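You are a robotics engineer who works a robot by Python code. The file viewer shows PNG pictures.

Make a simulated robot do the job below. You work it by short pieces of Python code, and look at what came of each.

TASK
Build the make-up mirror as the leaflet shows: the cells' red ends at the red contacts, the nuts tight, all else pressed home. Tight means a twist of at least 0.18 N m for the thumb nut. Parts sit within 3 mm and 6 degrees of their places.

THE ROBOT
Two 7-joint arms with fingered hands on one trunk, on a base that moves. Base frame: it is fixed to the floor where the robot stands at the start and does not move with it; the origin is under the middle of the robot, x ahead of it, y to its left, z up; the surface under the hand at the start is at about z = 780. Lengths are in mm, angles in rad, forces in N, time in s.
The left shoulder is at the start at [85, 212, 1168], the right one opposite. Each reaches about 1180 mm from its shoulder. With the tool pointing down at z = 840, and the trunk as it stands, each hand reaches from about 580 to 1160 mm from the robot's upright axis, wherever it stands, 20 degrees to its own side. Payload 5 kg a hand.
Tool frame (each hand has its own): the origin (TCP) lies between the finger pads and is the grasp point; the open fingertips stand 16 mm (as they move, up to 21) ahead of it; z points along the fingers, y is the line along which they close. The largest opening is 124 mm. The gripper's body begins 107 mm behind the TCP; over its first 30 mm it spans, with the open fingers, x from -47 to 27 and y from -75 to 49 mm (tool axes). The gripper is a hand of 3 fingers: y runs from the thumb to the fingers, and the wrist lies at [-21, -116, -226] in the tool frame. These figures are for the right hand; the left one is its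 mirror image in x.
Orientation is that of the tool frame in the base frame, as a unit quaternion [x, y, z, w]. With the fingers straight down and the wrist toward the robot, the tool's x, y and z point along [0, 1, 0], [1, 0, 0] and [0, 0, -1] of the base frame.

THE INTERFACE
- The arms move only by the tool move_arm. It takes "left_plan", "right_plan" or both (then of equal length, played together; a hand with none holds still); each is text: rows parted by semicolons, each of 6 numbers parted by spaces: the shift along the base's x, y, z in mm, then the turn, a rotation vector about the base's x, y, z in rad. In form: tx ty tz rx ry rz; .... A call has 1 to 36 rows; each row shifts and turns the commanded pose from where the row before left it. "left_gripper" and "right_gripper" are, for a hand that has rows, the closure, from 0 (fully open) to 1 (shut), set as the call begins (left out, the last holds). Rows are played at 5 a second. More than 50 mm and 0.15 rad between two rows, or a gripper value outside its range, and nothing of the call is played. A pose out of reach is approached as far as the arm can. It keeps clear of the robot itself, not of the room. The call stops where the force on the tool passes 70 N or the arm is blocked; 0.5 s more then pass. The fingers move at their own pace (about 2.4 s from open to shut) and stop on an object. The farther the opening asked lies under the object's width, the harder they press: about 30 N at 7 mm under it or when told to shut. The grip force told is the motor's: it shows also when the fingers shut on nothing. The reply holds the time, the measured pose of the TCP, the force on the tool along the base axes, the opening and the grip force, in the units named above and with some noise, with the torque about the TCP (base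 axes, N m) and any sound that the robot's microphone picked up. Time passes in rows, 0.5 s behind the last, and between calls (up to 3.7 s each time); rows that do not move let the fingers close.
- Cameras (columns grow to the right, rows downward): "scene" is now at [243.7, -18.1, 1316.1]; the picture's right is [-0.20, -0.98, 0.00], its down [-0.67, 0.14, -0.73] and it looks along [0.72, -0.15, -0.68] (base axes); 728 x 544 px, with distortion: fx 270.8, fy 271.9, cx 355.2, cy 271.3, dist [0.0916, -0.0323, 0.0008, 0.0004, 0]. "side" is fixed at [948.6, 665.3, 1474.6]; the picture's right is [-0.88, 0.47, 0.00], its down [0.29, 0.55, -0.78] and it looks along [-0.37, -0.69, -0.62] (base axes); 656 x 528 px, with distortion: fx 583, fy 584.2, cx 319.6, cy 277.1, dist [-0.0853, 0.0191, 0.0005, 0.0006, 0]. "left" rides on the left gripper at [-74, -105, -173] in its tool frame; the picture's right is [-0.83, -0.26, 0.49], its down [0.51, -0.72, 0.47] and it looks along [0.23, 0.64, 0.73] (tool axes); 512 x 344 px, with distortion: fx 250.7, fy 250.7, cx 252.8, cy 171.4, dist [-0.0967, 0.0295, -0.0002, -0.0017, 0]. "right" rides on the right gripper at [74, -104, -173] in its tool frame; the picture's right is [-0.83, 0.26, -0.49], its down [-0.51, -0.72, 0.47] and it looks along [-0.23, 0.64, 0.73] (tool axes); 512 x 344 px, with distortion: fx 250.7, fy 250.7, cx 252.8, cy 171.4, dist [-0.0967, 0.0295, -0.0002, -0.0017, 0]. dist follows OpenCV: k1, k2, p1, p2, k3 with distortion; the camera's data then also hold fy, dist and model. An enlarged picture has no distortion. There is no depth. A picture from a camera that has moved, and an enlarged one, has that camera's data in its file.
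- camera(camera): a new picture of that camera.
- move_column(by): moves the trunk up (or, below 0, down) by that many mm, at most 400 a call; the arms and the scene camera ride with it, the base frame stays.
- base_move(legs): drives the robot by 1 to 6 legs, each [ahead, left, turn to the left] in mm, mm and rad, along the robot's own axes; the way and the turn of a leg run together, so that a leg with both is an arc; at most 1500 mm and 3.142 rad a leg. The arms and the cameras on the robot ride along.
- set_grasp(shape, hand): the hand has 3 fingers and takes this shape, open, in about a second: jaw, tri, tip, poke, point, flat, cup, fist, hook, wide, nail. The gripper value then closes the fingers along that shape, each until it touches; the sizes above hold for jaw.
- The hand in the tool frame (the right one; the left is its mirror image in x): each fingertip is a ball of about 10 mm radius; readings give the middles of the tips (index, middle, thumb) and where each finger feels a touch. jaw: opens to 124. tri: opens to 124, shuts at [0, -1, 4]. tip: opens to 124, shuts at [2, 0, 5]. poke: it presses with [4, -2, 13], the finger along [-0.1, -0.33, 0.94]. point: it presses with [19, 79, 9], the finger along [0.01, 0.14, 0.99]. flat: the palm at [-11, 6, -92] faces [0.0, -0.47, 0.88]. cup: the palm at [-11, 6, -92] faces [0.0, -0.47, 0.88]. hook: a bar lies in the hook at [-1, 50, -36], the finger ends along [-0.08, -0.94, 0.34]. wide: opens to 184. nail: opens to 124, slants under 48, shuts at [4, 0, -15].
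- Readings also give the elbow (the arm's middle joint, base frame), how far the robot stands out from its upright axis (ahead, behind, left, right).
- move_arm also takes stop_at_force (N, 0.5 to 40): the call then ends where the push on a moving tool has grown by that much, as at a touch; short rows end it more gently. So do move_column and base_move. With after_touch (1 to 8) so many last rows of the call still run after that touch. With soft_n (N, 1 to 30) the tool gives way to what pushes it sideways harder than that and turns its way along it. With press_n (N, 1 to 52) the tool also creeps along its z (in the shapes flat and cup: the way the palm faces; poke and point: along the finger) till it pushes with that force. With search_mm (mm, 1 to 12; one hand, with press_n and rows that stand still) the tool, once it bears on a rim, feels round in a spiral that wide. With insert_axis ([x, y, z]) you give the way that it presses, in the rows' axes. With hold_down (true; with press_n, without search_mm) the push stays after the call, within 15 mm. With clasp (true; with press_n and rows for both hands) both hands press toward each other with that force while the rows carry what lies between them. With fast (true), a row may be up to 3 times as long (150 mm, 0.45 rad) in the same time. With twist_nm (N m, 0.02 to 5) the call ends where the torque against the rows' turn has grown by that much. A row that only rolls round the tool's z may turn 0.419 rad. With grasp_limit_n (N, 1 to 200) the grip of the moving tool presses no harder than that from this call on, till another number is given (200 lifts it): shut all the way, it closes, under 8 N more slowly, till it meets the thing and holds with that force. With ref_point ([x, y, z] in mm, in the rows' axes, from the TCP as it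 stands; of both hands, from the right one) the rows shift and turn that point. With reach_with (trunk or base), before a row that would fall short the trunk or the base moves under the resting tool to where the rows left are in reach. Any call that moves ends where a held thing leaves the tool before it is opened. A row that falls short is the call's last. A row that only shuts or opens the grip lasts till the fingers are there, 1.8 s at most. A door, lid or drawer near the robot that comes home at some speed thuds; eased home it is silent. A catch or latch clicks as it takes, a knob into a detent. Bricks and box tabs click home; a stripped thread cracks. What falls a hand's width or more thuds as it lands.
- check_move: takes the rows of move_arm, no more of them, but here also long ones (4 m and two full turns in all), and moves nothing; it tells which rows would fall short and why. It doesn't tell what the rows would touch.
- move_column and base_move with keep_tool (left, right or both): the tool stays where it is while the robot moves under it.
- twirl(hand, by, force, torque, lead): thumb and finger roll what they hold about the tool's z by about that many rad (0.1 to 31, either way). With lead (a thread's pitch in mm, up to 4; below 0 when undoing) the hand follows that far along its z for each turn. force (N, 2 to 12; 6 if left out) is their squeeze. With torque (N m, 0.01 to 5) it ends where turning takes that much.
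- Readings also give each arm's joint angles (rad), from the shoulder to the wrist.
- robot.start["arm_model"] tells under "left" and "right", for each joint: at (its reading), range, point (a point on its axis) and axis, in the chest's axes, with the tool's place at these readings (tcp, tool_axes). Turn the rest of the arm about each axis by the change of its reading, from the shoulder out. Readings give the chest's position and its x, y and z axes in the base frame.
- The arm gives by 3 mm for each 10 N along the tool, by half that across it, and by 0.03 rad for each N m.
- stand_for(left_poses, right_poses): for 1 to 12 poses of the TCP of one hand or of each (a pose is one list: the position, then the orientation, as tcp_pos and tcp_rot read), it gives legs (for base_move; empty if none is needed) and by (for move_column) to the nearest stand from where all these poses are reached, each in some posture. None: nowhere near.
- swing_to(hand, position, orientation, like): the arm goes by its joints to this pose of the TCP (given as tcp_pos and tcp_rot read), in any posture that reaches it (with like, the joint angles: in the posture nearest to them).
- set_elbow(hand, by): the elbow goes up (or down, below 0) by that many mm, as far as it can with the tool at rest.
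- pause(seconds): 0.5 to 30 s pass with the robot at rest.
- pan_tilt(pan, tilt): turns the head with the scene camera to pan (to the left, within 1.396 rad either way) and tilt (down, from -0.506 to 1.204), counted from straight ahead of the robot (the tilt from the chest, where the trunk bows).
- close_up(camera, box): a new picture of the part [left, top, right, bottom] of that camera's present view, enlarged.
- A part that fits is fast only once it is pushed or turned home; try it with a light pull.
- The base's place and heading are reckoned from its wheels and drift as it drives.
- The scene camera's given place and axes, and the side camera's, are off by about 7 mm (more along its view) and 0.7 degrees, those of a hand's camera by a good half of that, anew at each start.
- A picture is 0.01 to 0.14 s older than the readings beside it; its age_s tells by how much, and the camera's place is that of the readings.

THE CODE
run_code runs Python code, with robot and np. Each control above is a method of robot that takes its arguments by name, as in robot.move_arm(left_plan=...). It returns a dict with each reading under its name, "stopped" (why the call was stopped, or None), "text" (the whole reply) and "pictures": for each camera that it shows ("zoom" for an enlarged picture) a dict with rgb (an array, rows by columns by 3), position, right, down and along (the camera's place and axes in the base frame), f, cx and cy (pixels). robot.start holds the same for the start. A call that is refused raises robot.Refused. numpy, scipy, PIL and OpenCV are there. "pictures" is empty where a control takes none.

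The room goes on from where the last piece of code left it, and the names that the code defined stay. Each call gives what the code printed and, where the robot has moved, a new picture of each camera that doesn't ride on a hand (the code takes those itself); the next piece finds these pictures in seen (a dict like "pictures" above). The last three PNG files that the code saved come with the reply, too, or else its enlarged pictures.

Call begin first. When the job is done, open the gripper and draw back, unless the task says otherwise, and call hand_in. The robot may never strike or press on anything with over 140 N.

Request:
begin()

```text
The code runs in /workdir/runs/start0.
clock: 0.0
left_tcp_pos: [706.7, 348.9, 1110.5]
left_tcp_rot: [0.707, 0.707, 0.0, 0.0]
left_ft_force: [0.4, -0.2, 0.2]
left_moment: [0.02, -0.02, 0.0]
left_grip_width: 123.8
left_grip_force: 0.0
left_shape: jaw
left_fingertips: [[-8.6, 70.9, 4.2], [16.6, 71.3, 5.4], [-0.1, -72.0, 2.1]]
left_joint angles: [1.494, 0.831, -0.271, 2.009, 0.946, -1.93, 0.534]
left_elbow: [368.5, 559.6, 999.8]
right_tcp_pos: [664.4, -198.4, 1025.8]
right_tcp_rot: [0.707, 0.707, 0.0, 0.0]
right_ft_force: [0.6, -0.2, -0.1]
right_moment: [-0.01, -0.02, -0.02]
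right_grip_width: 123.6
right_grip_force: 0.0
right_shape: jaw
right_fingertips: [[9.3, 71.8, 3.2], [-15.9, 72.7, 4.7], [0.7, -72.2, 2.1]]
right_joint angles: [1.403, 0.648, -0.429, 2.227, 0.754, -2.011, 0.771]
right_elbow: [398.4, -489.0, 931.2]
trunk travel left (down, up): [-362.0, 202.0]
robot x, y, heading: [-0.6, 0.2, 0.002]
stands out: [801.0, 282.0, 655.0, 580.0]
chest position: [67.1, -1.8, 1179.4]
chest axes: [[0.8484, 0.0, -0.5293], [0.0, 1.0, 0.0], [0.5293, 0.0, 0.8484]]
head pan, tilt: [-0.204, 0.749]
at 0 s; pictures: scene, side
```

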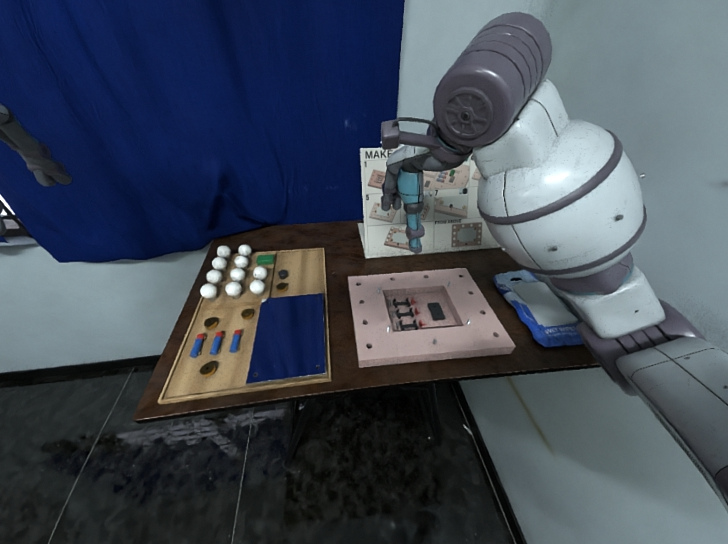

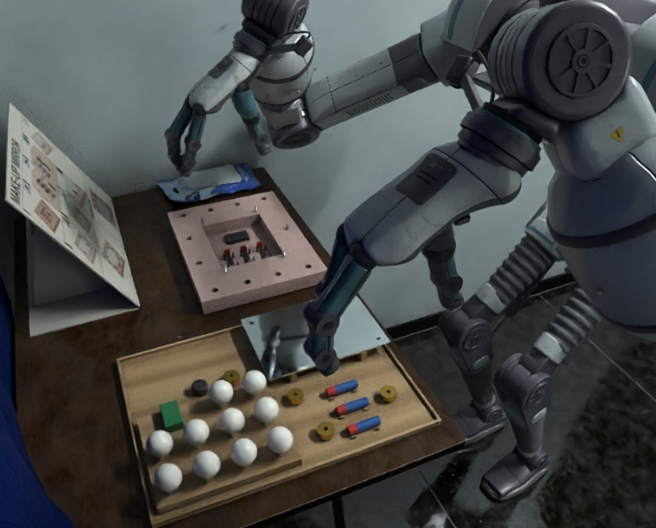

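```python
import json
print({k:v for k,v in robot.start.items() if k not in ('pictures','text')})
from PIL import Image
def save(p,name):
    Image.fromarray(np.asarray(p['rgb']).astype(np.uint8)).save(name)
r=robot.close_up(camera='scene',box=[150,230,350,410]); save(r['pictures']['zoom'],'a.png')
print({k:v for k,v in r['pictures']['zoom'].items() if k!='rgb'}, r['pictures']['zoom']['rgb'].shape)
r=robot.close_up(camera='scene',box=[340,255,520,375]); save(r['pictures']['zoom'],'b.png')
r=robot.camera(camera='right'); save(r['pictures']['right'],'c.png')
print(r['text'])
print({k:v for k,v in r['pictures']['right'].items() if k!='rgb'})
```

```text
{'stopped': None, 'clock': 0.0, 'left_tcp_pos': [706.7, 348.9, 1110.5], 'left_tcp_rot': [0.707, 0.707, 0.0, 0.0], 'left_ft_force': [0.4, -0.2, 0.2], 'left_moment': [0.02, -0.02, 0.0], 'left_grip_width': 123.8, 'left_grip_force': 0.0, 'left_shape': 'jaw', 'left_fingertips': [[-8.6, 70.9, 4.2], [16.6, 71.3, 5.4], [-0.1, -72.0, 2.1]], 'left_joint angles': [1.494, 0.831, -0.271, 2.009, 0.946, -1.93, 0.534], 'left_elbow': [368.5, 559.6, 999.8], 'right_tcp_pos': [664.4, -198.4, 1025.8], 'right_tcp_rot': [0.707, 0.707, 0.0, 0.0], 'right_ft_force': [0.6, -0.2, -0.1], 'right_moment': [-0.01, -0.02, -0.02], 'right_grip_width': 123.6, 'right_grip_force': 0.0, 'right_shape': 'jaw', 'right_fingertips': [[9.3, 71.8, 3.2], [-15.9, 72.7, 4.7], [0.7, -72.2, 2.1]], 'right_joint angles': [1.403, 0.648, -0.429, 2.227, 0.754, -2.011, 0.771], 'right_elbow': [398.4, -489.0, 931.2], 'trunk travel left (down, up)': [-362.0, 202.0], 'robot x, y, heading': [-0.6, 0.2, 0.002], 'stands out': [801.0, 282.0, 655.0, 580.0], 'chest position': [67.1, -1.8, 1179.4], 'chest axes': [[0.8484, 0.0, -0.5293], [0.0, 1.0, 0.0], [0.5293, 0.0, 0.8484]], 'head pan, tilt':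 [-0.204, 0.749], 'arm_model': {'left': {'at': [1.49453, 0.8313, -0.27122, 2.0087, 0.94544, -1.93086, 0.53459], 'range': [[-1.15192, 2.96706], [-0.40143, 2.56563], [-2.56563, 2.56563], [0.03491, 2.51327], [-2.86234, 2.86234], [-2.00713, 2.00713], [-3.00197, 3.00197]], 'point': [[20.0, 127.9, 0.0], [20.0, 211.7, 0.0], [116.4, 317.8, -7.4], [351.2, 558.7, 9.4], [371.5, 512.6, 146.2], [359.6, 369.4, 409.9], [410.9, 369.4, 390.1]], 'axis': [[0.0, -1.0, 0.0], [0.0762, 0.0, 0.9971], [-0.6719, -0.7388, 0.0514], [0.6893, -0.6493, -0.3213], [0.0397, 0.4768, -0.8781], [-0.1829, -0.8605, -0.4755], [-0.9333, 0.0, 0.359]], 'slides': [False, False, False, False, False, False, False], 'tcp': [577.2, 348.1, 279.9], 'tool_axes': [[0.0, 1.0, 0.0], [0.8484, 0.0, 0.5293], [0.5293, 0.0, -0.8484]]}, 'right': {'at': [1.40272, 0.64752, -0.429, 2.22687, 0.75451, -2.0101, 0.77144], 'range': [[-1.15192, 2.96706], [-0.40143, 2.56563], [-2.56563, 2.56563], [0.03491, 2.51327], [-2.86234, 2.86234], [-2.00713, 2.00713], [-3.00197, 3.00197]], 'point': [[20.0, -128.0, 0.0], [20.0, -211.7, 0.0], [132.9, -298.3, -19.1], [410.5, -488.4, -33.1], [418.6, -409.1, 89.0], [369.6, -219.7, 316.8], [421.0, -219.7, 297.0]], 'axis': [[0.0, -1.0, 0.0], [-0.1672, 0.0, -0.9859], [0.7864, -0.6032, -0.1334], [-0.4712, -0.7254, 0.5018], [-0.1631, 0.6308, 0.7586], [0.2504, -0.7173, 0.6503], [0.9331, -0.0003, -0.3596]], 'slides': [False, False, False, False, False, False, False], 'tcp': [587.2, -198.4, 186.6], 'tool_axes': [[0.0004, 1.0, 0.0004], [0.8488, -0.0006, 0.5288], [0.5288, 0.0001, -0.8488]]}}}
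{'position': array([ 243.7,  -18.1, 1316.1]), 'right': array([-0.2029, -0.9792,  0.    ]), 'down': array([-0.6661,  0.138 , -0.733 ]), 'along': array([ 0.7178, -0.1487, -0.6802]), 'f': 833.9, 'cx': 675.7, 'cy': 126.4, 'age_s': 0.04} (543, 728, 3)
taken
{'position': array([ 559. , -122.9, 1199.4]), 'right': array([ 0.2603, -0.831 ,  0.4916]), 'down': array([-0.722 , -0.5056, -0.4724]), 'along': array([ 0.6411, -0.232 , -0.7315]), 'f': 250.7, 'cx': 252.8, 'cy': 171.4, 'fy': 250.7, 'dist': array([-0.0967,  0.0295, -0.0002, -0.0017,  0.    ]), 'model': 'radial', 'age_s': 0.027}
at 0 s; pictures: a.png, b.png, c.png
```

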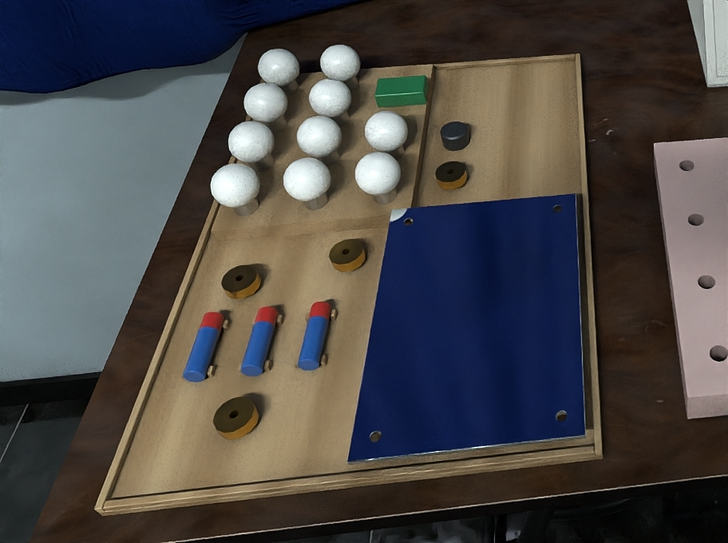

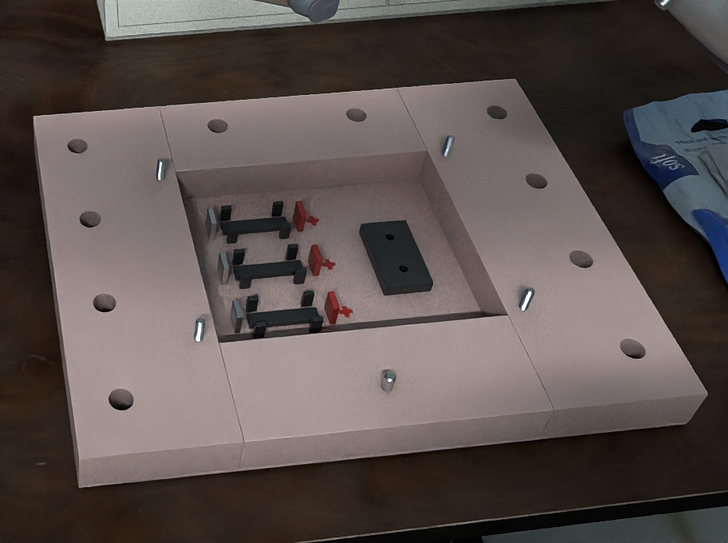

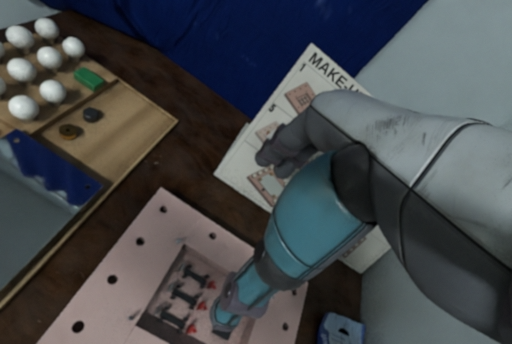

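```python
import cv2
from scipy.spatial.transform import Rotation as Rot
np.set_printoptions(precision=3,suppress=True,linewidth=160)
def ray(p,u,v):
    f=p['f']; fy=p.get('fy',f)
    if 'dist' in p and p['dist'] is not None:
        K=np.array([[f,0,p['cx']],[0,fy,p['cy']],[0,0,1.]])
        x,y=cv2.undistortPointsIter(np.array([[[u,v]]],float),K,np.array(p['dist'],float),None,None,(3,100,1e-9))[0,0]
    else:
        x,y=(u-p['cx'])/f,(v-p['cy'])/fy
    d=x*np.array(p['right'])+y*np.array(p['down'])+np.array(p['along'])
    return np.array(p['position'],float),d/np.linalg.norm(d)
def onz(p,u,v,z):
    o,d=ray(p,u,v); return o+d*(z-o[2])/d[2]
def proj(p,X):
    X=np.atleast_2d(np.array(X,float))-p['position']
    c=np.stack([X@p['right'],X@p['down'],X@p['along']],1)
    x,y=c[:,0]/c[:,2],c[:,1]/c[:,2]
    if 'dist' in p and p['dist'] is not None:
        k1,k2,p1,p2,k3=p['dist']; r2=x*x+y*y; k=1+k1*r2+k2*r2*r2+k3*r2**3
        x,y=x*k+2*p1*x*y+p2*(r2+2*x*x), y*k+p1*(r2+2*y*y)+2*p2*x*y
    return np.stack([p['f']*x+p['cx'],p.get('fy',p['f'])*y+p['cy']],1).squeeze()
def tri(*obs):
    A=np.zeros((3,3));b=np.zeros(3);R=[]
    for p,u,v in obs:
        o,d=ray(p,u,v);M=np.eye(3)-np.outer(d,d);A+=M;b+=M@o;R.append((o,M))
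    X=np.linalg.solve(A,b)
    return X,[round(float(np.linalg.norm(M@(X-o))),1) for o,M in R]
S0=robot.start['pictures']['scene']; D0=robot.start['pictures']['side']
print({k:v for k,v in S0.items() if k!='rgb'})
print({k:v for k,v in D0.items() if k!='rgb'})
for uv in [(520,540),(452,385)]: print('wall',onz(S0,*uv,0))
for uv in [(136,420),(213,239),(600,365),(158,404),(330,380),(324,248),(360,367),(514,353),(365,258),(500,248)]: print(uv,onz(S0,*uv,780))
print(tri((S0,158,404),(D0,441,422)))
print(tri((S0,324,248),(D0,116,359)))
print(tri((S0,348,276),(D0,202,302)))
print(tri((S0,467,268),(D0,167,212)))
```

```text
{'position': array([ 243.7,  -18.1, 1316.1]), 'right': array([-0.203, -0.979,  0.   ]), 'down': array([-0.666,  0.138, -0.733]), 'along': array([ 0.718, -0.149, -0.68 ]), 'f': 270.8, 'cx': 355.2, 'cy': 271.3, 'fy': 271.9, 'dist': array([ 0.092, -0.032,  0.001,  0.   ,  0.   ]), 'model': 'radial', 'age_s': 0.04}
{'position': array([ 948.6,  665.3, 1474.6]), 'right': array([-0.881,  0.472,  0.   ]), 'down': array([ 0.293,  0.546, -0.785]), 'along': array([-0.371, -0.692, -0.62 ]), 'f': 583.0, 'cx': 319.6, 'cy': 277.1, 'fy': 584.2, 'dist': array([-0.085,  0.019,  0.001,  0.001,  0.   ]), 'model': 'radial', 'age_s': 0.077}
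wall [ 228.741 -579.358    0.   ]
wall [ 748.19 -601.31    0.  ]
(136, 420) [511.16  323.058 780.   ]
(213, 239) [1054.413  286.776  780.   ]
(600, 365) [ 434.424 -567.671  780.   ]
(158, 404) [531.995 294.759 780.   ]
(330, 380) [506.003 -20.578 780.   ]
(324, 248) [936.651 -59.659 780.   ]
(360, 367) [520.257 -85.623 780.   ]
(514, 353) [ 489.209 -416.868  780.   ]
(365, 258) [ 861.902 -176.906  780.   ]
(500, 248) [ 822.32  -600.246  780.   ]
(array([534.867, 285.697, 785.351]), [8.3, 8.3])
(array([930.219, -61.777, 789.259]), [4.3, 4.3])
(array([ 765.178, -107.601,  811.079]), [2.5, 2.5])
(array([ 733.249, -435.968,  806.52 ]), [1.1, 1.1])
at 0 s; pictures: none, as the robot has not moved
```

```python
def rows(d,rv=(0,0,0),step=40,rstep=0.12,n=None):
    d=np.array(d,float);rv=np.array(rv,float)
    if n is None: n=max(1,int(np.ceil(max(np.linalg.norm(d)/step,np.linalg.norm(rv)/rstep))))
    return [list(d/n)+list(rv/n)]*n
def txt(R): return '; '.join(' '.join('%.5f'%x for x in r) for r in R)
r=robot.move_arm(right_plan=txt(rows([0,200,90])))
print(r['text'])
z=robot.close_up(camera='scene',box=[350,140,515,265]); save(z['pictures']['zoom'],'a.png')
```

```text
clock: 2.4
left_tcp_pos: [706.7, 348.9, 1110.6]
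left_tcp_rot: [0.707, 0.707, 0.0, 0.0]
left_ft_force: [0.2, -0.4, -0.1]
left_moment: [0.03, -0.01, 0.0]
left_grip_width: 123.8
left_grip_force: 0.0
left_shape: jaw
left_fingertips: [[-8.6, 70.9, 4.2], [16.6, 71.3, 5.4], [-0.1, -72.0, 2.1]]
left_joint angles: [1.491, 0.833, -0.271, 2.009, 0.944, -1.929, 0.534]
left_elbow: [368.5, 559.6, 999.8]
right_tcp_pos: [662.4, 2.9, 1117.0]
right_tcp_rot: [0.707, 0.707, 0.0, 0.0]
right_ft_force: [0.9, 0.1, 0.2]
right_moment: [0.0, 0.0, -0.02]
right_grip_width: 123.8
right_grip_force: 0.0
right_shape: jaw
right_fingertips: [[9.3, 71.8, 3.2], [-15.9, 72.7, 4.7], [0.7, -72.2, 2.1]]
right_joint angles: [1.991, 0.478, -1.009, 2.073, 0.998, -1.974, 1.276]
right_elbow: [524.3, -405.8, 1129.7]
right joints allow a turn about the tool's z of: [2.094, -4.014]
trunk travel left (down, up): [-362.0, 202.0]
robot x, y, heading: [-0.6, 0.2, 0.002]
stands out: [801.0, 281.0, 655.0, 494.0]
chest position: [67.4, 0.9, 1179.9]
chest axes: [[0.849, 0.0001, -0.5284], [0.0, 1.0, 0.0001], [0.5284, 0.0, 0.849]]
head pan, tilt: [-0.204, 0.749]
at 2 s; pictures: scene, side, a.png
```

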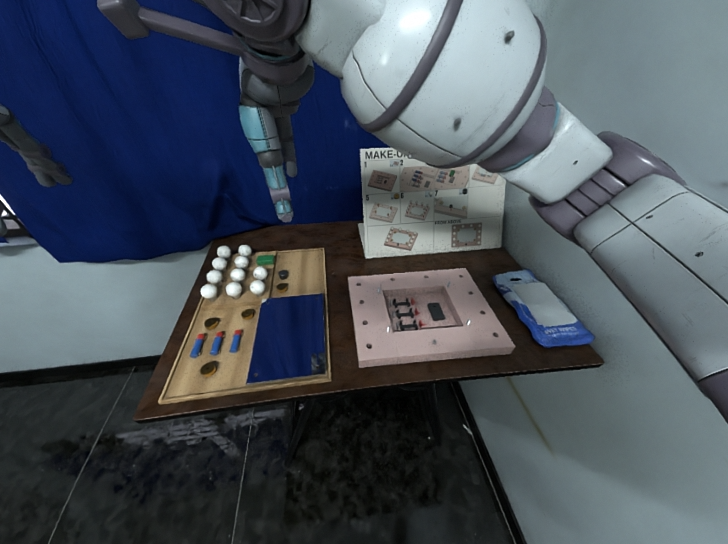

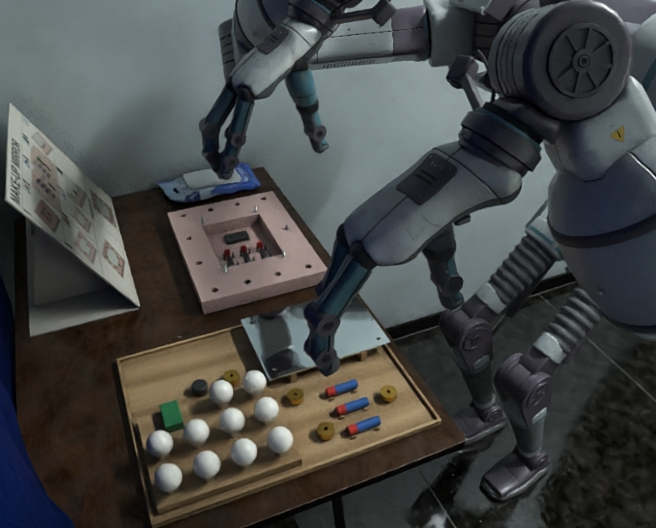

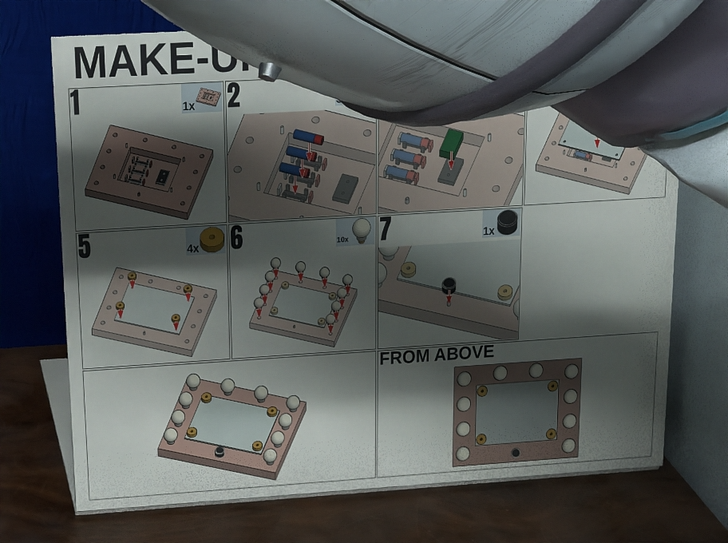

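```python
r=robot.move_arm(right_plan=txt(rows([0,30,60])))
print(r['right_elbow'],r['stands out'],r['stopped'])
z=robot.close_up(camera='scene',box=[358,145,438,205]); save(z['pictures']['zoom'],'a.png')
z=robot.close_up(camera='scene',box=[428,142,508,202]); save(z['pictures']['zoom'],'b.png')
z=robot.close_up(camera='scene',box=[362,188,472,260]); save(z['pictures']['zoom'],'c.png')
```

```text
[524.8, -390.5, 1222.3] [801.0, 282.0, 655.0, 478.0] None
at 4 s; pictures: scene, side, a.png, b.png, c.png
```

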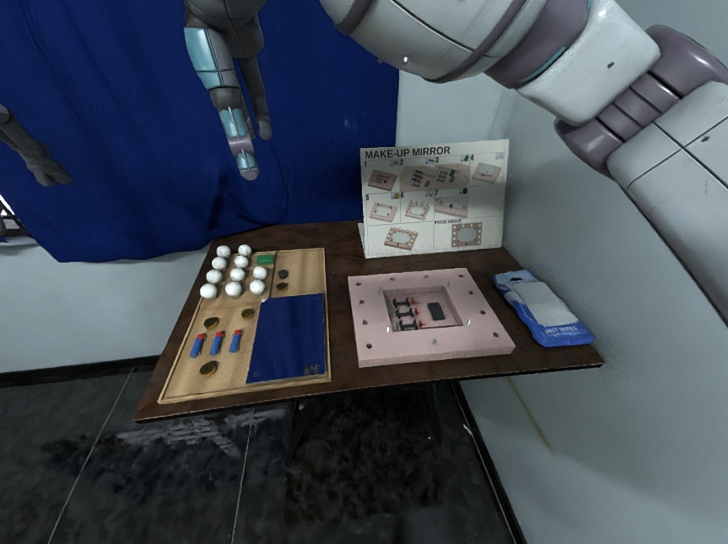

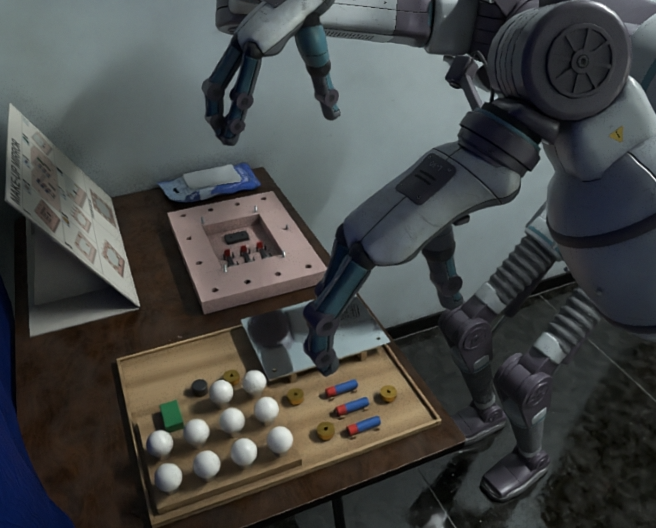

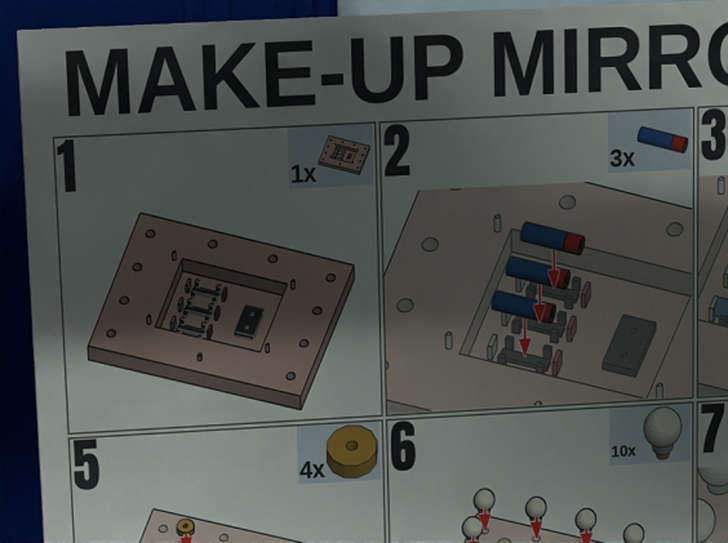

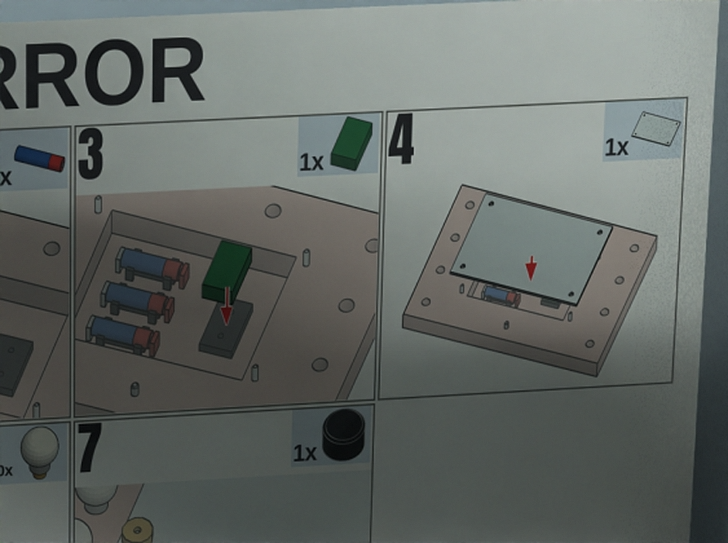

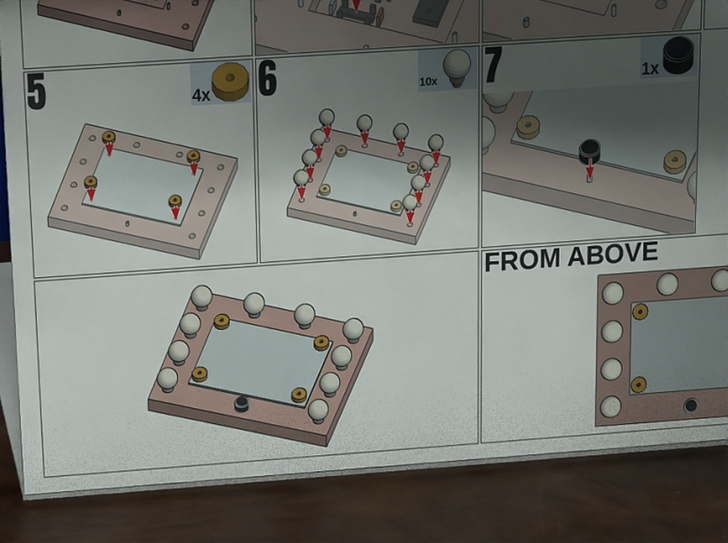

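```python
import time
P={}
def zoom(cam,box,name):
    p=robot.close_up(camera=cam,box=[int(round(b)) for b in box])['pictures']['zoom']; P[name]=p; save(p,name+'.png'); return p
zoom('side',[135,360,305,497],'sd_bulbs')
zoom('side',[270,335,420,456],'sd_cells')
zoom('side',[190,195,300,283],'sd_well')
```

```text
at 4 s; pictures: sd_bulbs.png, sd_cells.png, sd_well.png
```

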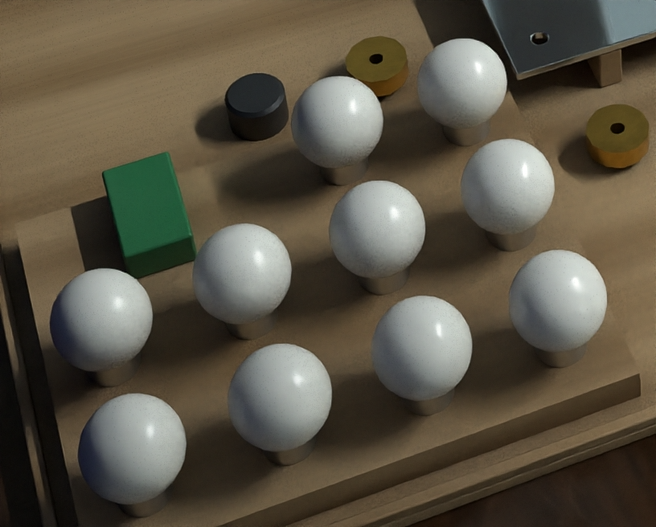

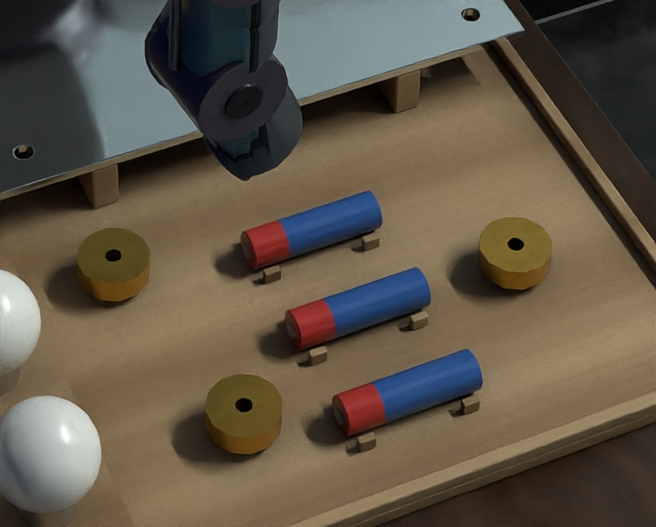

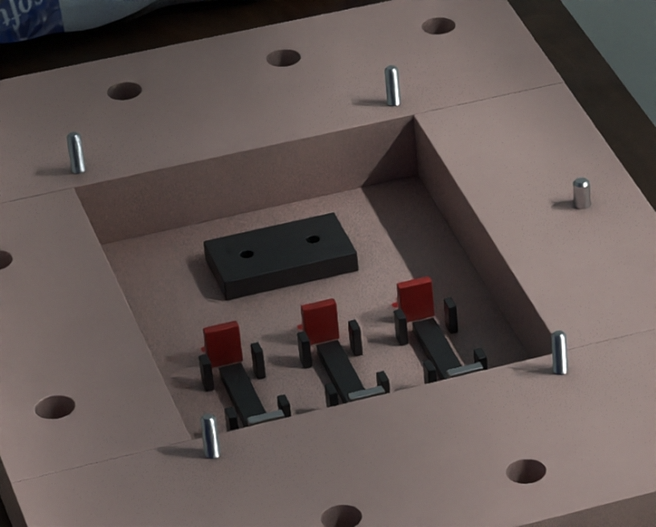

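```python
zoom('scene',[190,235,300,317],'sc_bulbs')
zoom('scene',[175,300,285,382],'sc_cells')
zoom('scene',[372,275,482,357],'sc_well')
```

```text
at 4 s; pictures: sc_bulbs.png, sc_cells.png, sc_well.png
```

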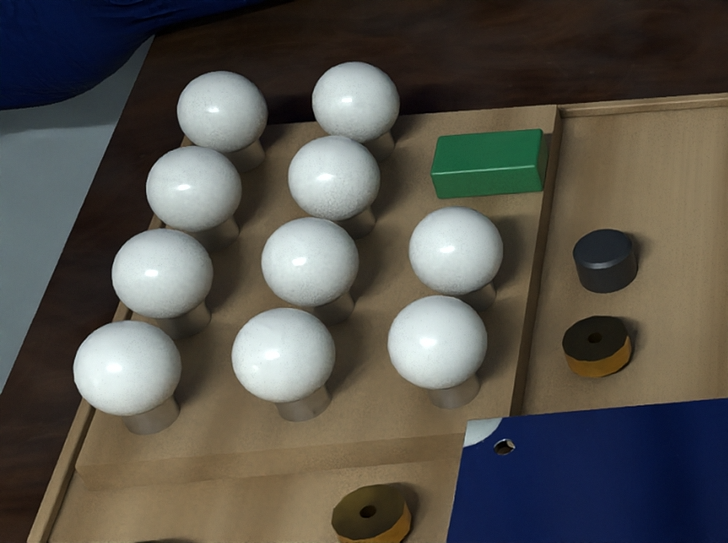

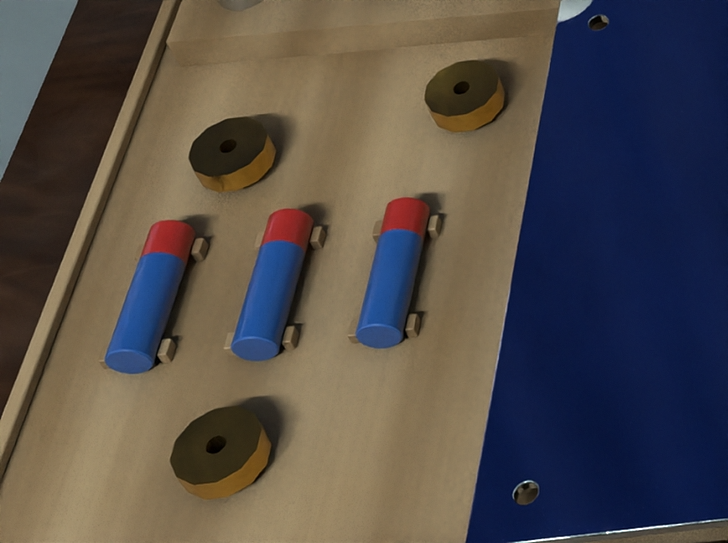

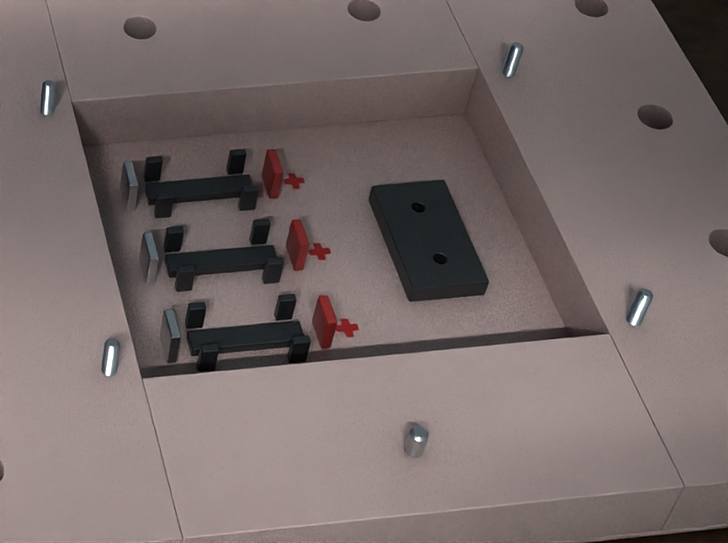

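```python
def T2(a,ua,b,ub): return tri((P[a],*ua),(P[b],*ub))
G={}
for n,a,b in [('stFL',(49,85),(209,421)),('stFR',(517,47),(74,136)),('stNR',(645,293),(391,69)),('stNL',(112,343),(559,335)),('shaft',(417,430),(582,182)),('sockF',(418,207),(247,254)),('sockN',(440,258),(313,239)),('hT1',(140,27),(55,406)),('hR2',(655,117),(124,91)),('wellFR',(476,68),(75,187)),('wellNR',(611,334),(415,115))]:
    X,e=T2('sc_well',a,'sd_well',b); G[n]=X; print(n,X,e)
for n,a,b in [('nut1',(227,146),(243,405)),('nut2',(461,88),(113,255)),('nut3',(216,444),(516,244)),('mhNL',(526,492),(470,14)),('mhFL',(598,22),(23,152)),('c1b',(130,360),(470,368)),('c1r',(170,233),(344,414))]:
    X,e=T2('sc_cells',a,'sd_cells',b); G[n]=X; print(n,X,e)
for n,a,b in [('nut4',(596,338),(376,59)),('knob',(603,246),(256,93)),('b00',(127,368),(558,300)),('b01',(283,355),(508,186)),('b02',(437,342),(462,83)),('b10',(162,273),(421,347)),('b11',(310,262),(377,229)),('b12',(456,251),(337,122)),('b20',(194,188),(280,397)),('b21',(334,178),(242,273)),('b30',(222,112),(132,448)),('b31',(356,102),(101,320)),('gFR',(542,129),(103,171)),('gNR',(537,164),(169,153)),('gNL',(432,174),(194,241))]:
    X,e=T2('sc_bulbs',a,'sd_bulbs',b); G[n]=X; print(n,X,e)
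zoom('scene',[340,250,520,385],'sc_body')
zoom('side',[160,180,335,321],'sd_body')
r=robot.camera(camera='left'); save(r['pictures']['left'],'c.png')
```

```text
stFL [ 696.362 -174.261  821.832] [2.4, 2.4]
stFR [ 678.729 -355.101  821.173] [1.3, 1.3]
stNR [ 562.129 -345.469  820.123] [1.4, 1.4]
stNL [ 579.57  -163.994  821.529] [2.9, 2.9]
shaft [ 530.605 -250.574  815.928] [2.1, 2.1]
sockF [ 636.969 -303.348  788.329] [1.9, 1.9]
sockN [ 612.861 -301.41   788.137] [1.9, 1.9]
hT1 [ 732.022 -222.448  808.44 ] [2.3, 2.3]
hR2 [ 646.2   -399.692  806.05 ] [1.1, 1.1]
wellFR [ 683.717 -343.962  807.446] [1.7, 1.7]
wellNR [ 558.179 -335.261  805.112] [1.3, 1.3]
nut1 [695.995 225.03  799.477] [6.9, 6.9]
nut2 [706.091 148.035 798.994] [6.1, 6.1]
nut3 [579.063 209.098 798.582] [6.8, 6.8]
mhNL [538.18  113.673 808.516] [6.3, 6.3]
mhFL [717.757  98.655 809.612] [5.4, 5.4]
c1b [618.963 243.25  793.039] [7.3, 7.3]
c1r [666.29  240.017 794.008] [6.9, 6.9]
nut4 [778.36   67.267 798.397] [4.7, 4.7]
knob [828.722  63.762 801.399] [4.3, 4.3]
b00 [769.075 230.811 827.728] [6.5, 6.5]
b01 [764.416 175.753 827.297] [5.9, 5.9]
b02 [759.963 120.509 826.696] [5.4, 5.4]
b10 [819.398 226.409 828.252] [6.3, 6.3]
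b11 [814.724 171.32  827.455] [5.8, 5.8]
b12 [810.03  116.027 826.713] [5.2, 5.2]
b20 [869.364 222.082 828.406] [5.9, 5.9]
b21 [864.586 166.936 827.96 ] [5.5, 5.5]
b30 [919.126 217.75  828.669] [6.0, 6.0]
b31 [914.682 162.589 828.09 ] [5.2, 5.2]
gFR [895.135  86.544 815.425] [4.6, 4.6]
gNR [870.713  88.79  815.202] [3.8, 3.8]
gNL [874.698 132.524 814.036] [4.0, 4.0]
at 4 s; pictures: sc_body.png, sd_body.png, c.png
```

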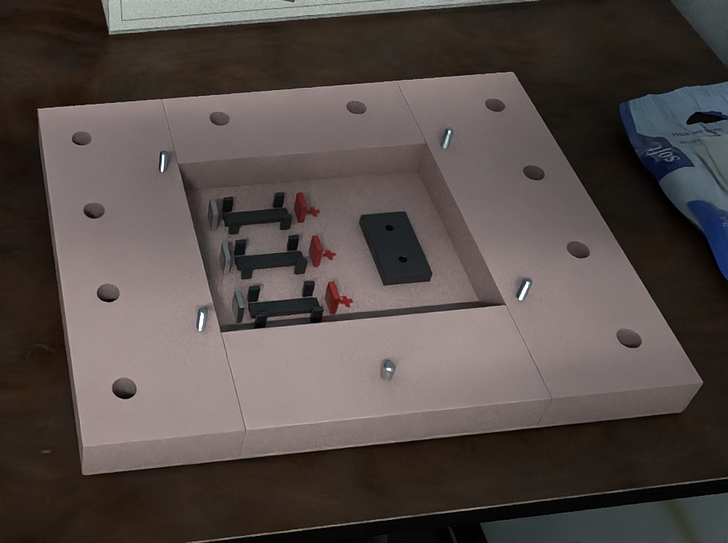

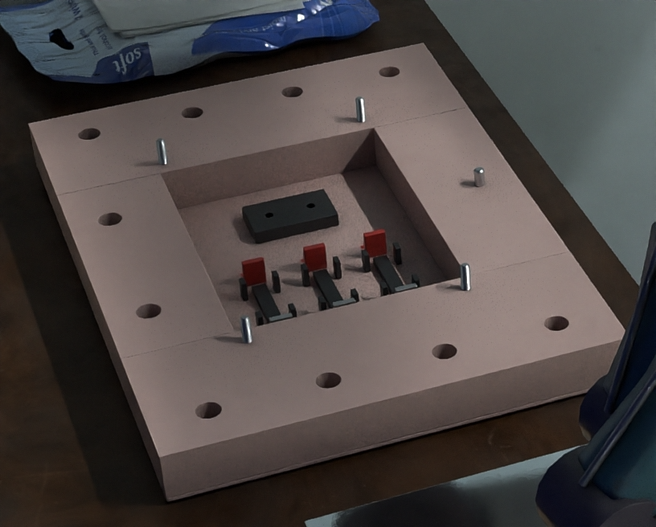

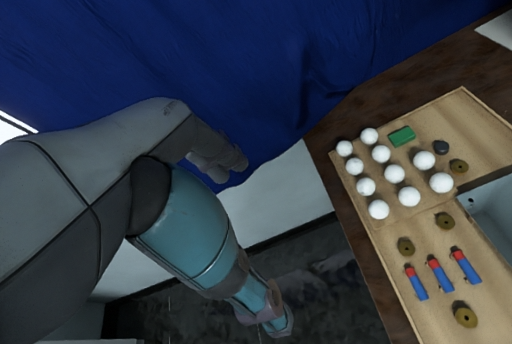

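```python
R0=Rot.from_matrix(np.array([[0,1,0],[1,0,0],[0,0,-1.]]).T)
def ori(yaw=0,pitch=0,roll=0):
    # yaw about base z (deg); pitch>0: fingers point ahead (away from wrist side); roll about the hand's heading
    return Rot.from_euler('z',yaw,degrees=True)*Rot.from_euler('y',-pitch,degrees=True)*Rot.from_euler('x',roll,degrees=True)*R0
LAST=robot.pause(seconds=0.5)
def pose(h,r=None):
    r=r or LAST
    return np.array(r[h+'_tcp_pos'],float),Rot.from_quat(r[h+'_tcp_rot'])
def chk(h,pos,R):
    p,Rc=pose(h)
    return robot.check_move(**{h+'_plan':txt([list(np.array(pos)-p)+list((R*Rc.inv()).as_rotvec())])})['text']
for n,pos,yaw in [('cell pick',(640,240,800),85),('cell pick',(640,160,800),85),('cell place',(590,-215,795),-5),('nutNR',(562,-345,815),0),('nutNR',(562,-345,815),-45),('nutNL',(579,-164,815),0),('bulb',(535,-390,830),0),('bulb',(555,-120,830),0),('bulbfar',(919,218,830),0),('mirror',(622,45,810),85),('mirror',(622,45,810),-95),('mirror place',(630,-260,810),-5),('knob',(530,-250,815),0),('nut3',(579,209,795),0)]:
    print(n,pos,yaw,'L:',chk('left',pos,ori(yaw)))
    print('      R:',chk('right',pos,ori(yaw)))
```

```text
cell pick (640, 240, 800) 85 L: every row is in reach
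left fingertips at the last pose, as now bent (base frame): [[654.0, 309.0, 796.0], [629.0, 312.0, 795.0], [632.0, 168.0, 798.0]]
      R: every row is in reach
right fingertips at the last pose, as now bent (base frame): [[640.0, 309.0, 796.0], [665.0, 308.0, 795.0], [636.0, 166.0, 799.0]]
cell pick (640, 160, 800) 85 L: every row is in reach
left fingertips at the last pose, as now bent (base frame): [[654.0, 229.0, 796.0], [629.0, 232.0, 795.0], [632.0, 88.0, 798.0]]
      R: every row is in reach
right fingertips at the last pose, as now bent (base frame): [[640.0, 229.0, 796.0], [665.0, 228.0, 795.0], [636.0, 86.0, 799.0]]
cell place (590, -215, 795) -5 L: every row is in reach
left fingertips at the last pose, as now bent (base frame): [[659.0, -231.0, 791.0], [662.0, -206.0, 790.0], [517.0, -209.0, 793.0]]
      R: every row is in reach
right fingertips at the last pose, as now bent (base frame): [[664.0, -214.0, 791.0], [663.0, -239.0, 790.0], [521.0, -211.0, 794.0]]
nutNR (562, -345, 815) 0 L: left hand would fall short: row 1 (row 1: the arm would meet the other arm; short by 430.0 mm and 0.0 rad; another posture of the arm reaches the last pose; with reach_with the robot looks for a place from which the rows are in reach)
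left fingertips at the last pose, as now bent (base frame): [[632.0, -355.0, 811.0], [633.0, -330.0, 810.0], [489.0, -346.0, 813.0]]
      R: every row is in reach
right fingertips at the last pose, as now bent (base frame): [[636.0, -338.0, 811.0], [637.0, -363.0, 810.0], [493.0, -347.0, 814.0]]
nutNR (562, -345, 815) -45 L: left hand would fall short: row 1 (row 1: the arm would meet the other arm; short by 404.0 mm and 0.401 rad; another posture of the arm reaches the last pose; with reach_with the robot looks for a place from which the rows are in reach)
left fingertips at the last pose, as now bent (base frame): [[604.0, -402.0, 811.0], [623.0, -385.0, 810.0], [510.0, -295.0, 813.0]]
      R: every row is in reach
right fingertips at the last pose, as now bent (base frame): [[621.0, -391.0, 811.0], [604.0, -409.0, 810.0], [514.0, -296.0, 814.0]]
nutNL (579, -164, 815) 0 L: every row is in reach
left fingertips at the last pose, as now bent (base frame): [[649.0, -174.0, 811.0], [650.0, -149.0, 810.0], [506.0, -165.0, 813.0]]
      R: every row is in reach
right fingertips at the last pose, as now bent (base frame): [[653.0, -157.0, 811.0], [654.0, -182.0, 810.0], [510.0, -166.0, 814.0]]
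bulb (535, -390, 830) 0 L: every row is in reach
left fingertips at the last pose, as now bent (base frame): [[605.0, -400.0, 826.0], [606.0, -375.0, 825.0], [462.0, -391.0, 828.0]]
      R: every row is in reach
right fingertips at the last pose, as now bent (base frame): [[609.0, -383.0, 826.0], [610.0, -408.0, 825.0], [466.0, -392.0, 829.0]]
bulb (555, -120, 830) 0 L: every row is in reach
left fingertips at the last pose, as now bent (base frame): [[625.0, -130.0, 826.0], [626.0, -105.0, 825.0], [482.0, -121.0, 828.0]]
      R: every row is in reach
right fingertips at the last pose, as now bent (base frame): [[629.0, -113.0, 826.0], [630.0, -138.0, 825.0], [486.0, -122.0, 829.0]]
bulbfar (919, 218, 830) 0 L: every row is in reach
left fingertips at the last pose, as now bent (base frame): [[989.0, 208.0, 826.0], [990.0, 233.0, 825.0], [846.0, 217.0, 828.0]]
      R: every row is in reach
right fingertips at the last pose, as now bent (base frame): [[993.0, 225.0, 826.0], [994.0, 200.0, 825.0], [850.0, 216.0, 829.0]]
mirror (622, 45, 810) 85 L: left hand would fall short: row 1 (row 1: the arm would meet the other arm; short by 154.0 mm and 0.524 rad; another posture of the arm reaches the last pose; with reach_with the robot looks for a place from which the rows are in reach)
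left fingertips at the last pose, as now bent (base frame): [[636.0, 114.0, 806.0], [611.0, 117.0, 805.0], [614.0, -27.0, 808.0]]
      R: every row is in reach
right fingertips at the last pose, as now bent (base frame): [[622.0, 114.0, 806.0], [647.0, 113.0, 805.0], [618.0, -29.0, 809.0]]
mirror (622, 45, 810) -95 L: every row is in reach
left fingertips at the last pose, as now bent (base frame): [[605.0, -26.0, 806.0], [630.0, -29.0, 805.0], [627.0, 116.0, 808.0]]
      R: every row is in reach
right fingertips at the last pose, as now bent (base frame): [[627.0, -29.0, 806.0], [602.0, -27.0, 805.0], [631.0, 115.0, 809.0]]
mirror place (630, -260, 810) -5 L: left hand would fall short: row 1 (row 1: the arm would meet the other arm; short by 357.0 mm and 0.035 rad; another posture of the arm reaches the last pose; with reach_with the robot looks for a place from which the rows are in reach)
left fingertips at the last pose, as now bent (base frame): [[699.0, -276.0, 806.0], [702.0, -251.0, 805.0], [557.0, -254.0, 808.0]]
      R: every row is in reach
right fingertips at the last pose, as now bent (base frame): [[704.0, -259.0, 806.0], [703.0, -284.0, 805.0], [561.0, -256.0, 809.0]]
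knob (530, -250, 815) 0 L: every row is in reach
left fingertips at the last pose, as now bent (base frame): [[600.0, -260.0, 811.0], [601.0, -235.0, 810.0], [457.0, -251.0, 813.0]]
      R: every row is in reach
right fingertips at the last pose, as now bent (base frame): [[604.0, -243.0, 811.0], [605.0, -268.0, 810.0], [461.0, -252.0, 814.0]]
nut3 (579, 209, 795) 0 L: every row is in reach
left fingertips at the last pose, as now bent (base frame): [[649.0, 199.0, 791.0], [650.0, 224.0, 790.0], [506.0, 208.0, 793.0]]
      R: every row is in reach
right fingertips at the last pose, as now bent (base frame): [[653.0, 216.0, 791.0], [654.0, 191.0, 790.0], [510.0, 207.0, 794.0]]
at 4 s; pictures: scene, side
```

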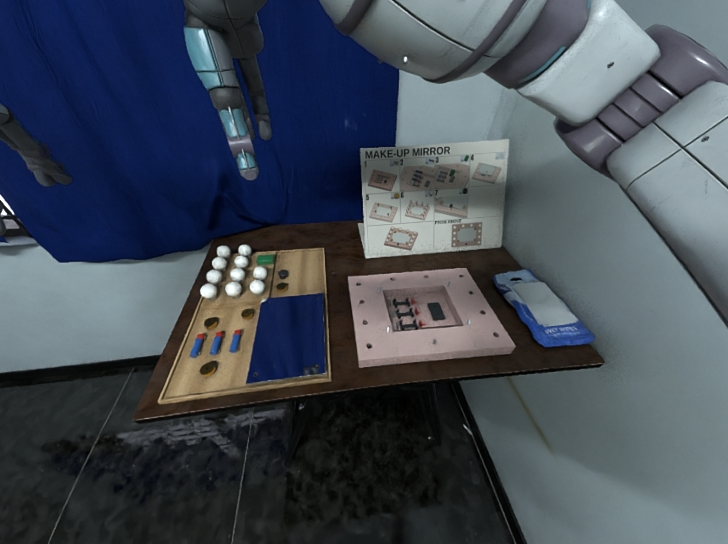

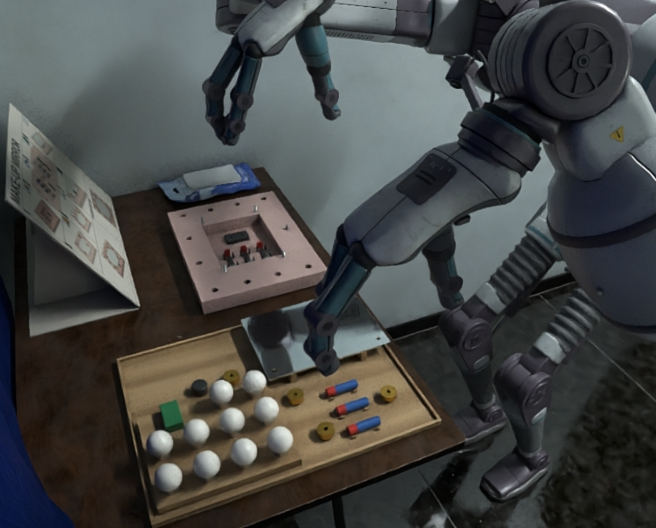

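```python
def brief(r,h='left'):
    p,R=pose(h,r); M=(R*R0.inv()).as_euler('ZYX',degrees=True)
    s=f"t={r['clock']} pos={p} ypr={M.round(1)} F={r[h+'_ft_force']} M={r[h+'_moment']} w={r[h+'_grip_width']} gf={r[h+'_grip_force']} elb={r[h+'_elbow']} stop={r['stopped']}"
    known=('clock','left_','right_','trunk travel','robot x','stands out','chest','head pan','right joints','left joints')
    ex=[l for l in r['text'].split('\n') if not l.startswith(known) or ('touch' in l and l.startswith(h))]
    print(s,*ex,sep='\n   ')
def mv(h,R,grip=None,quiet=False,**kw):
    global LAST
    a={h+'_plan':txt(R)}
    if grip is not None: a[h+'_gripper']=float(grip)
    LAST=robot.move_arm(**a,**kw)
    if not quiet or LAST['stopped']: brief(LAST,h)
    return LAST
def goto(h,pos,R=None,step=40,rstep=0.12,grip=None,quiet=False,hold=0,**kw):
    p,Rc=pose(h); rv=(R*Rc.inv()).as_rotvec() if R is not None else (0,0,0)
    return mv(h,rows(np.array(pos,float)-p,rv,step,rstep)+[[0]*6]*hold,grip,quiet,**kw)
print(chk('right',(680,-20,1500),ori(30,40)))
for k in range(1,4):
    a=k/3
    r=goto('right',np.array([662,33,1177])*(1-a)+a*np.array([680,-20,1500]),ori(30*a,40*a))
    print(r['stands out'],r['right_joint angles'])
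    if r['stands out'][3]>540 or r['stopped']: break
```

```text
every row is in reach
right fingertips at the last pose, as now bent (base frame): [[728.0, 14.0, 1543.0], [741.0, -7.0, 1543.0], [636.0, -49.0, 1453.0]]
t=5.9 pos=[ 668.6   12.6 1284.3] ypr=[ 10.  -13.2  -0.2] F=[0.3, 0.3, 0.2] M=[-0.02, -0.02, -0.03] w=123.8 gf=0.0 elb=[485.3, -442.9, 1299.2] stop=None
[801.0, 281.0, 655.0, 528.0] [2.409, 0.567, -1.166, 2.007, 1.185, -1.695, 1.176]
t=7.0 pos=[ 676.2   -1.4 1392.2] ypr=[ 20.1 -26.8   0.4] F=[0.5, -0.2, -0.8] M=[0.03, -0.02, -0.01] w=123.8 gf=0.1 elb=[460.4, -467.8, 1314.4] stop=None
[801.0, 282.0, 655.0, 561.0] [2.466, 0.637, -1.063, 1.977, 1.164, -1.503, 0.977]
at 7 s; pictures: scene, side
```

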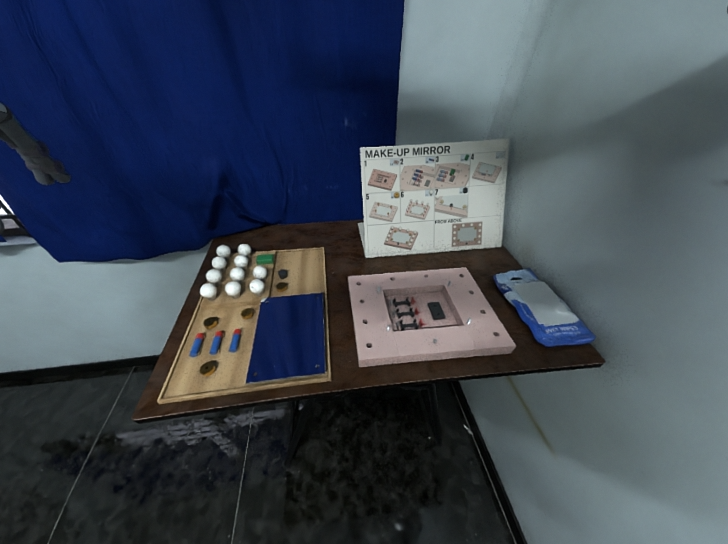

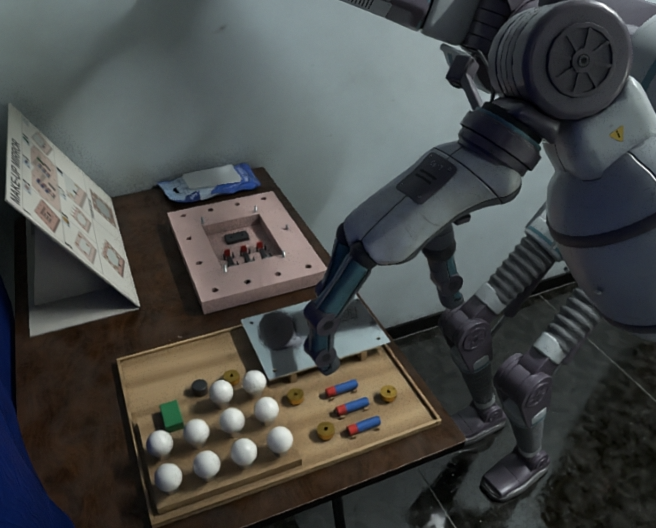

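```python
r=goto('right',(690,70,1420)); print(r['stands out'])
if r['stands out'][3]<545:
    r=goto('right',(720,90,1520),ori(25,40)); print(r['stands out'])
for n,pos,yaw in [('nutNR',(562,-345,815),0),('nutNR',(562,-345,815),-45),('nutNR',(562,-345,815),-90),('bulb',(535,-390,830),0),('bulb',(720,-410,930),-45),('mirror',(622,45,810),85),('mirror place',(630,-260,810),-5),('mirror place',(630,-260,810),-185)]:
    print(n,pos,yaw,'L:',chk('left',pos,ori(yaw)).split('\n')[0])
```

```text
t=7.9 pos=[ 690.5   72.  1421.4] ypr=[ 19.9 -26.6   0.3] F=[-0.3, -0.2, -0.3] M=[0.01, -0.02, 0.01] w=123.9 gf=0.2 elb=[487.0, -401.5, 1347.5] stop=None
[801.0, 282.0, 655.0, 489.0]
t=9.1 pos=[ 719.5   89.8 1519.7] ypr=[ 25.3 -40.1  -0.4] F=[0.4, -0.5, -0.6] M=[-0.02, -0.01, 0.0] w=123.9 gf=0.1 elb=[487.6, -391.6, 1361.9] stop=None
[801.0, 282.0, 655.0, 479.0]
nutNR (562, -345, 815) 0 L: every row is in reach
nutNR (562, -345, 815) -45 L: every row is in reach
nutNR (562, -345, 815) -90 L: every row is in reach
bulb (535, -390, 830) 0 L: every row is in reach
bulb (720, -410, 930) -45 L: every row is in reach
mirror (622, 45, 810) 85 L: every row is in reach
mirror place (630, -260, 810) -5 L: every row is in reach
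mirror place (630, -260, 810) -185 L: left hand would fall short: row 1 (row 1: joint 3, 7 at its end (1 is at the shoulder); short by 216.0 mm and 0.977 rad; another posture of the arm reaches the last pose; with reach_with the robot looks for a place from which the rows are in reach)
at 9 s; pictures: scene, side
```

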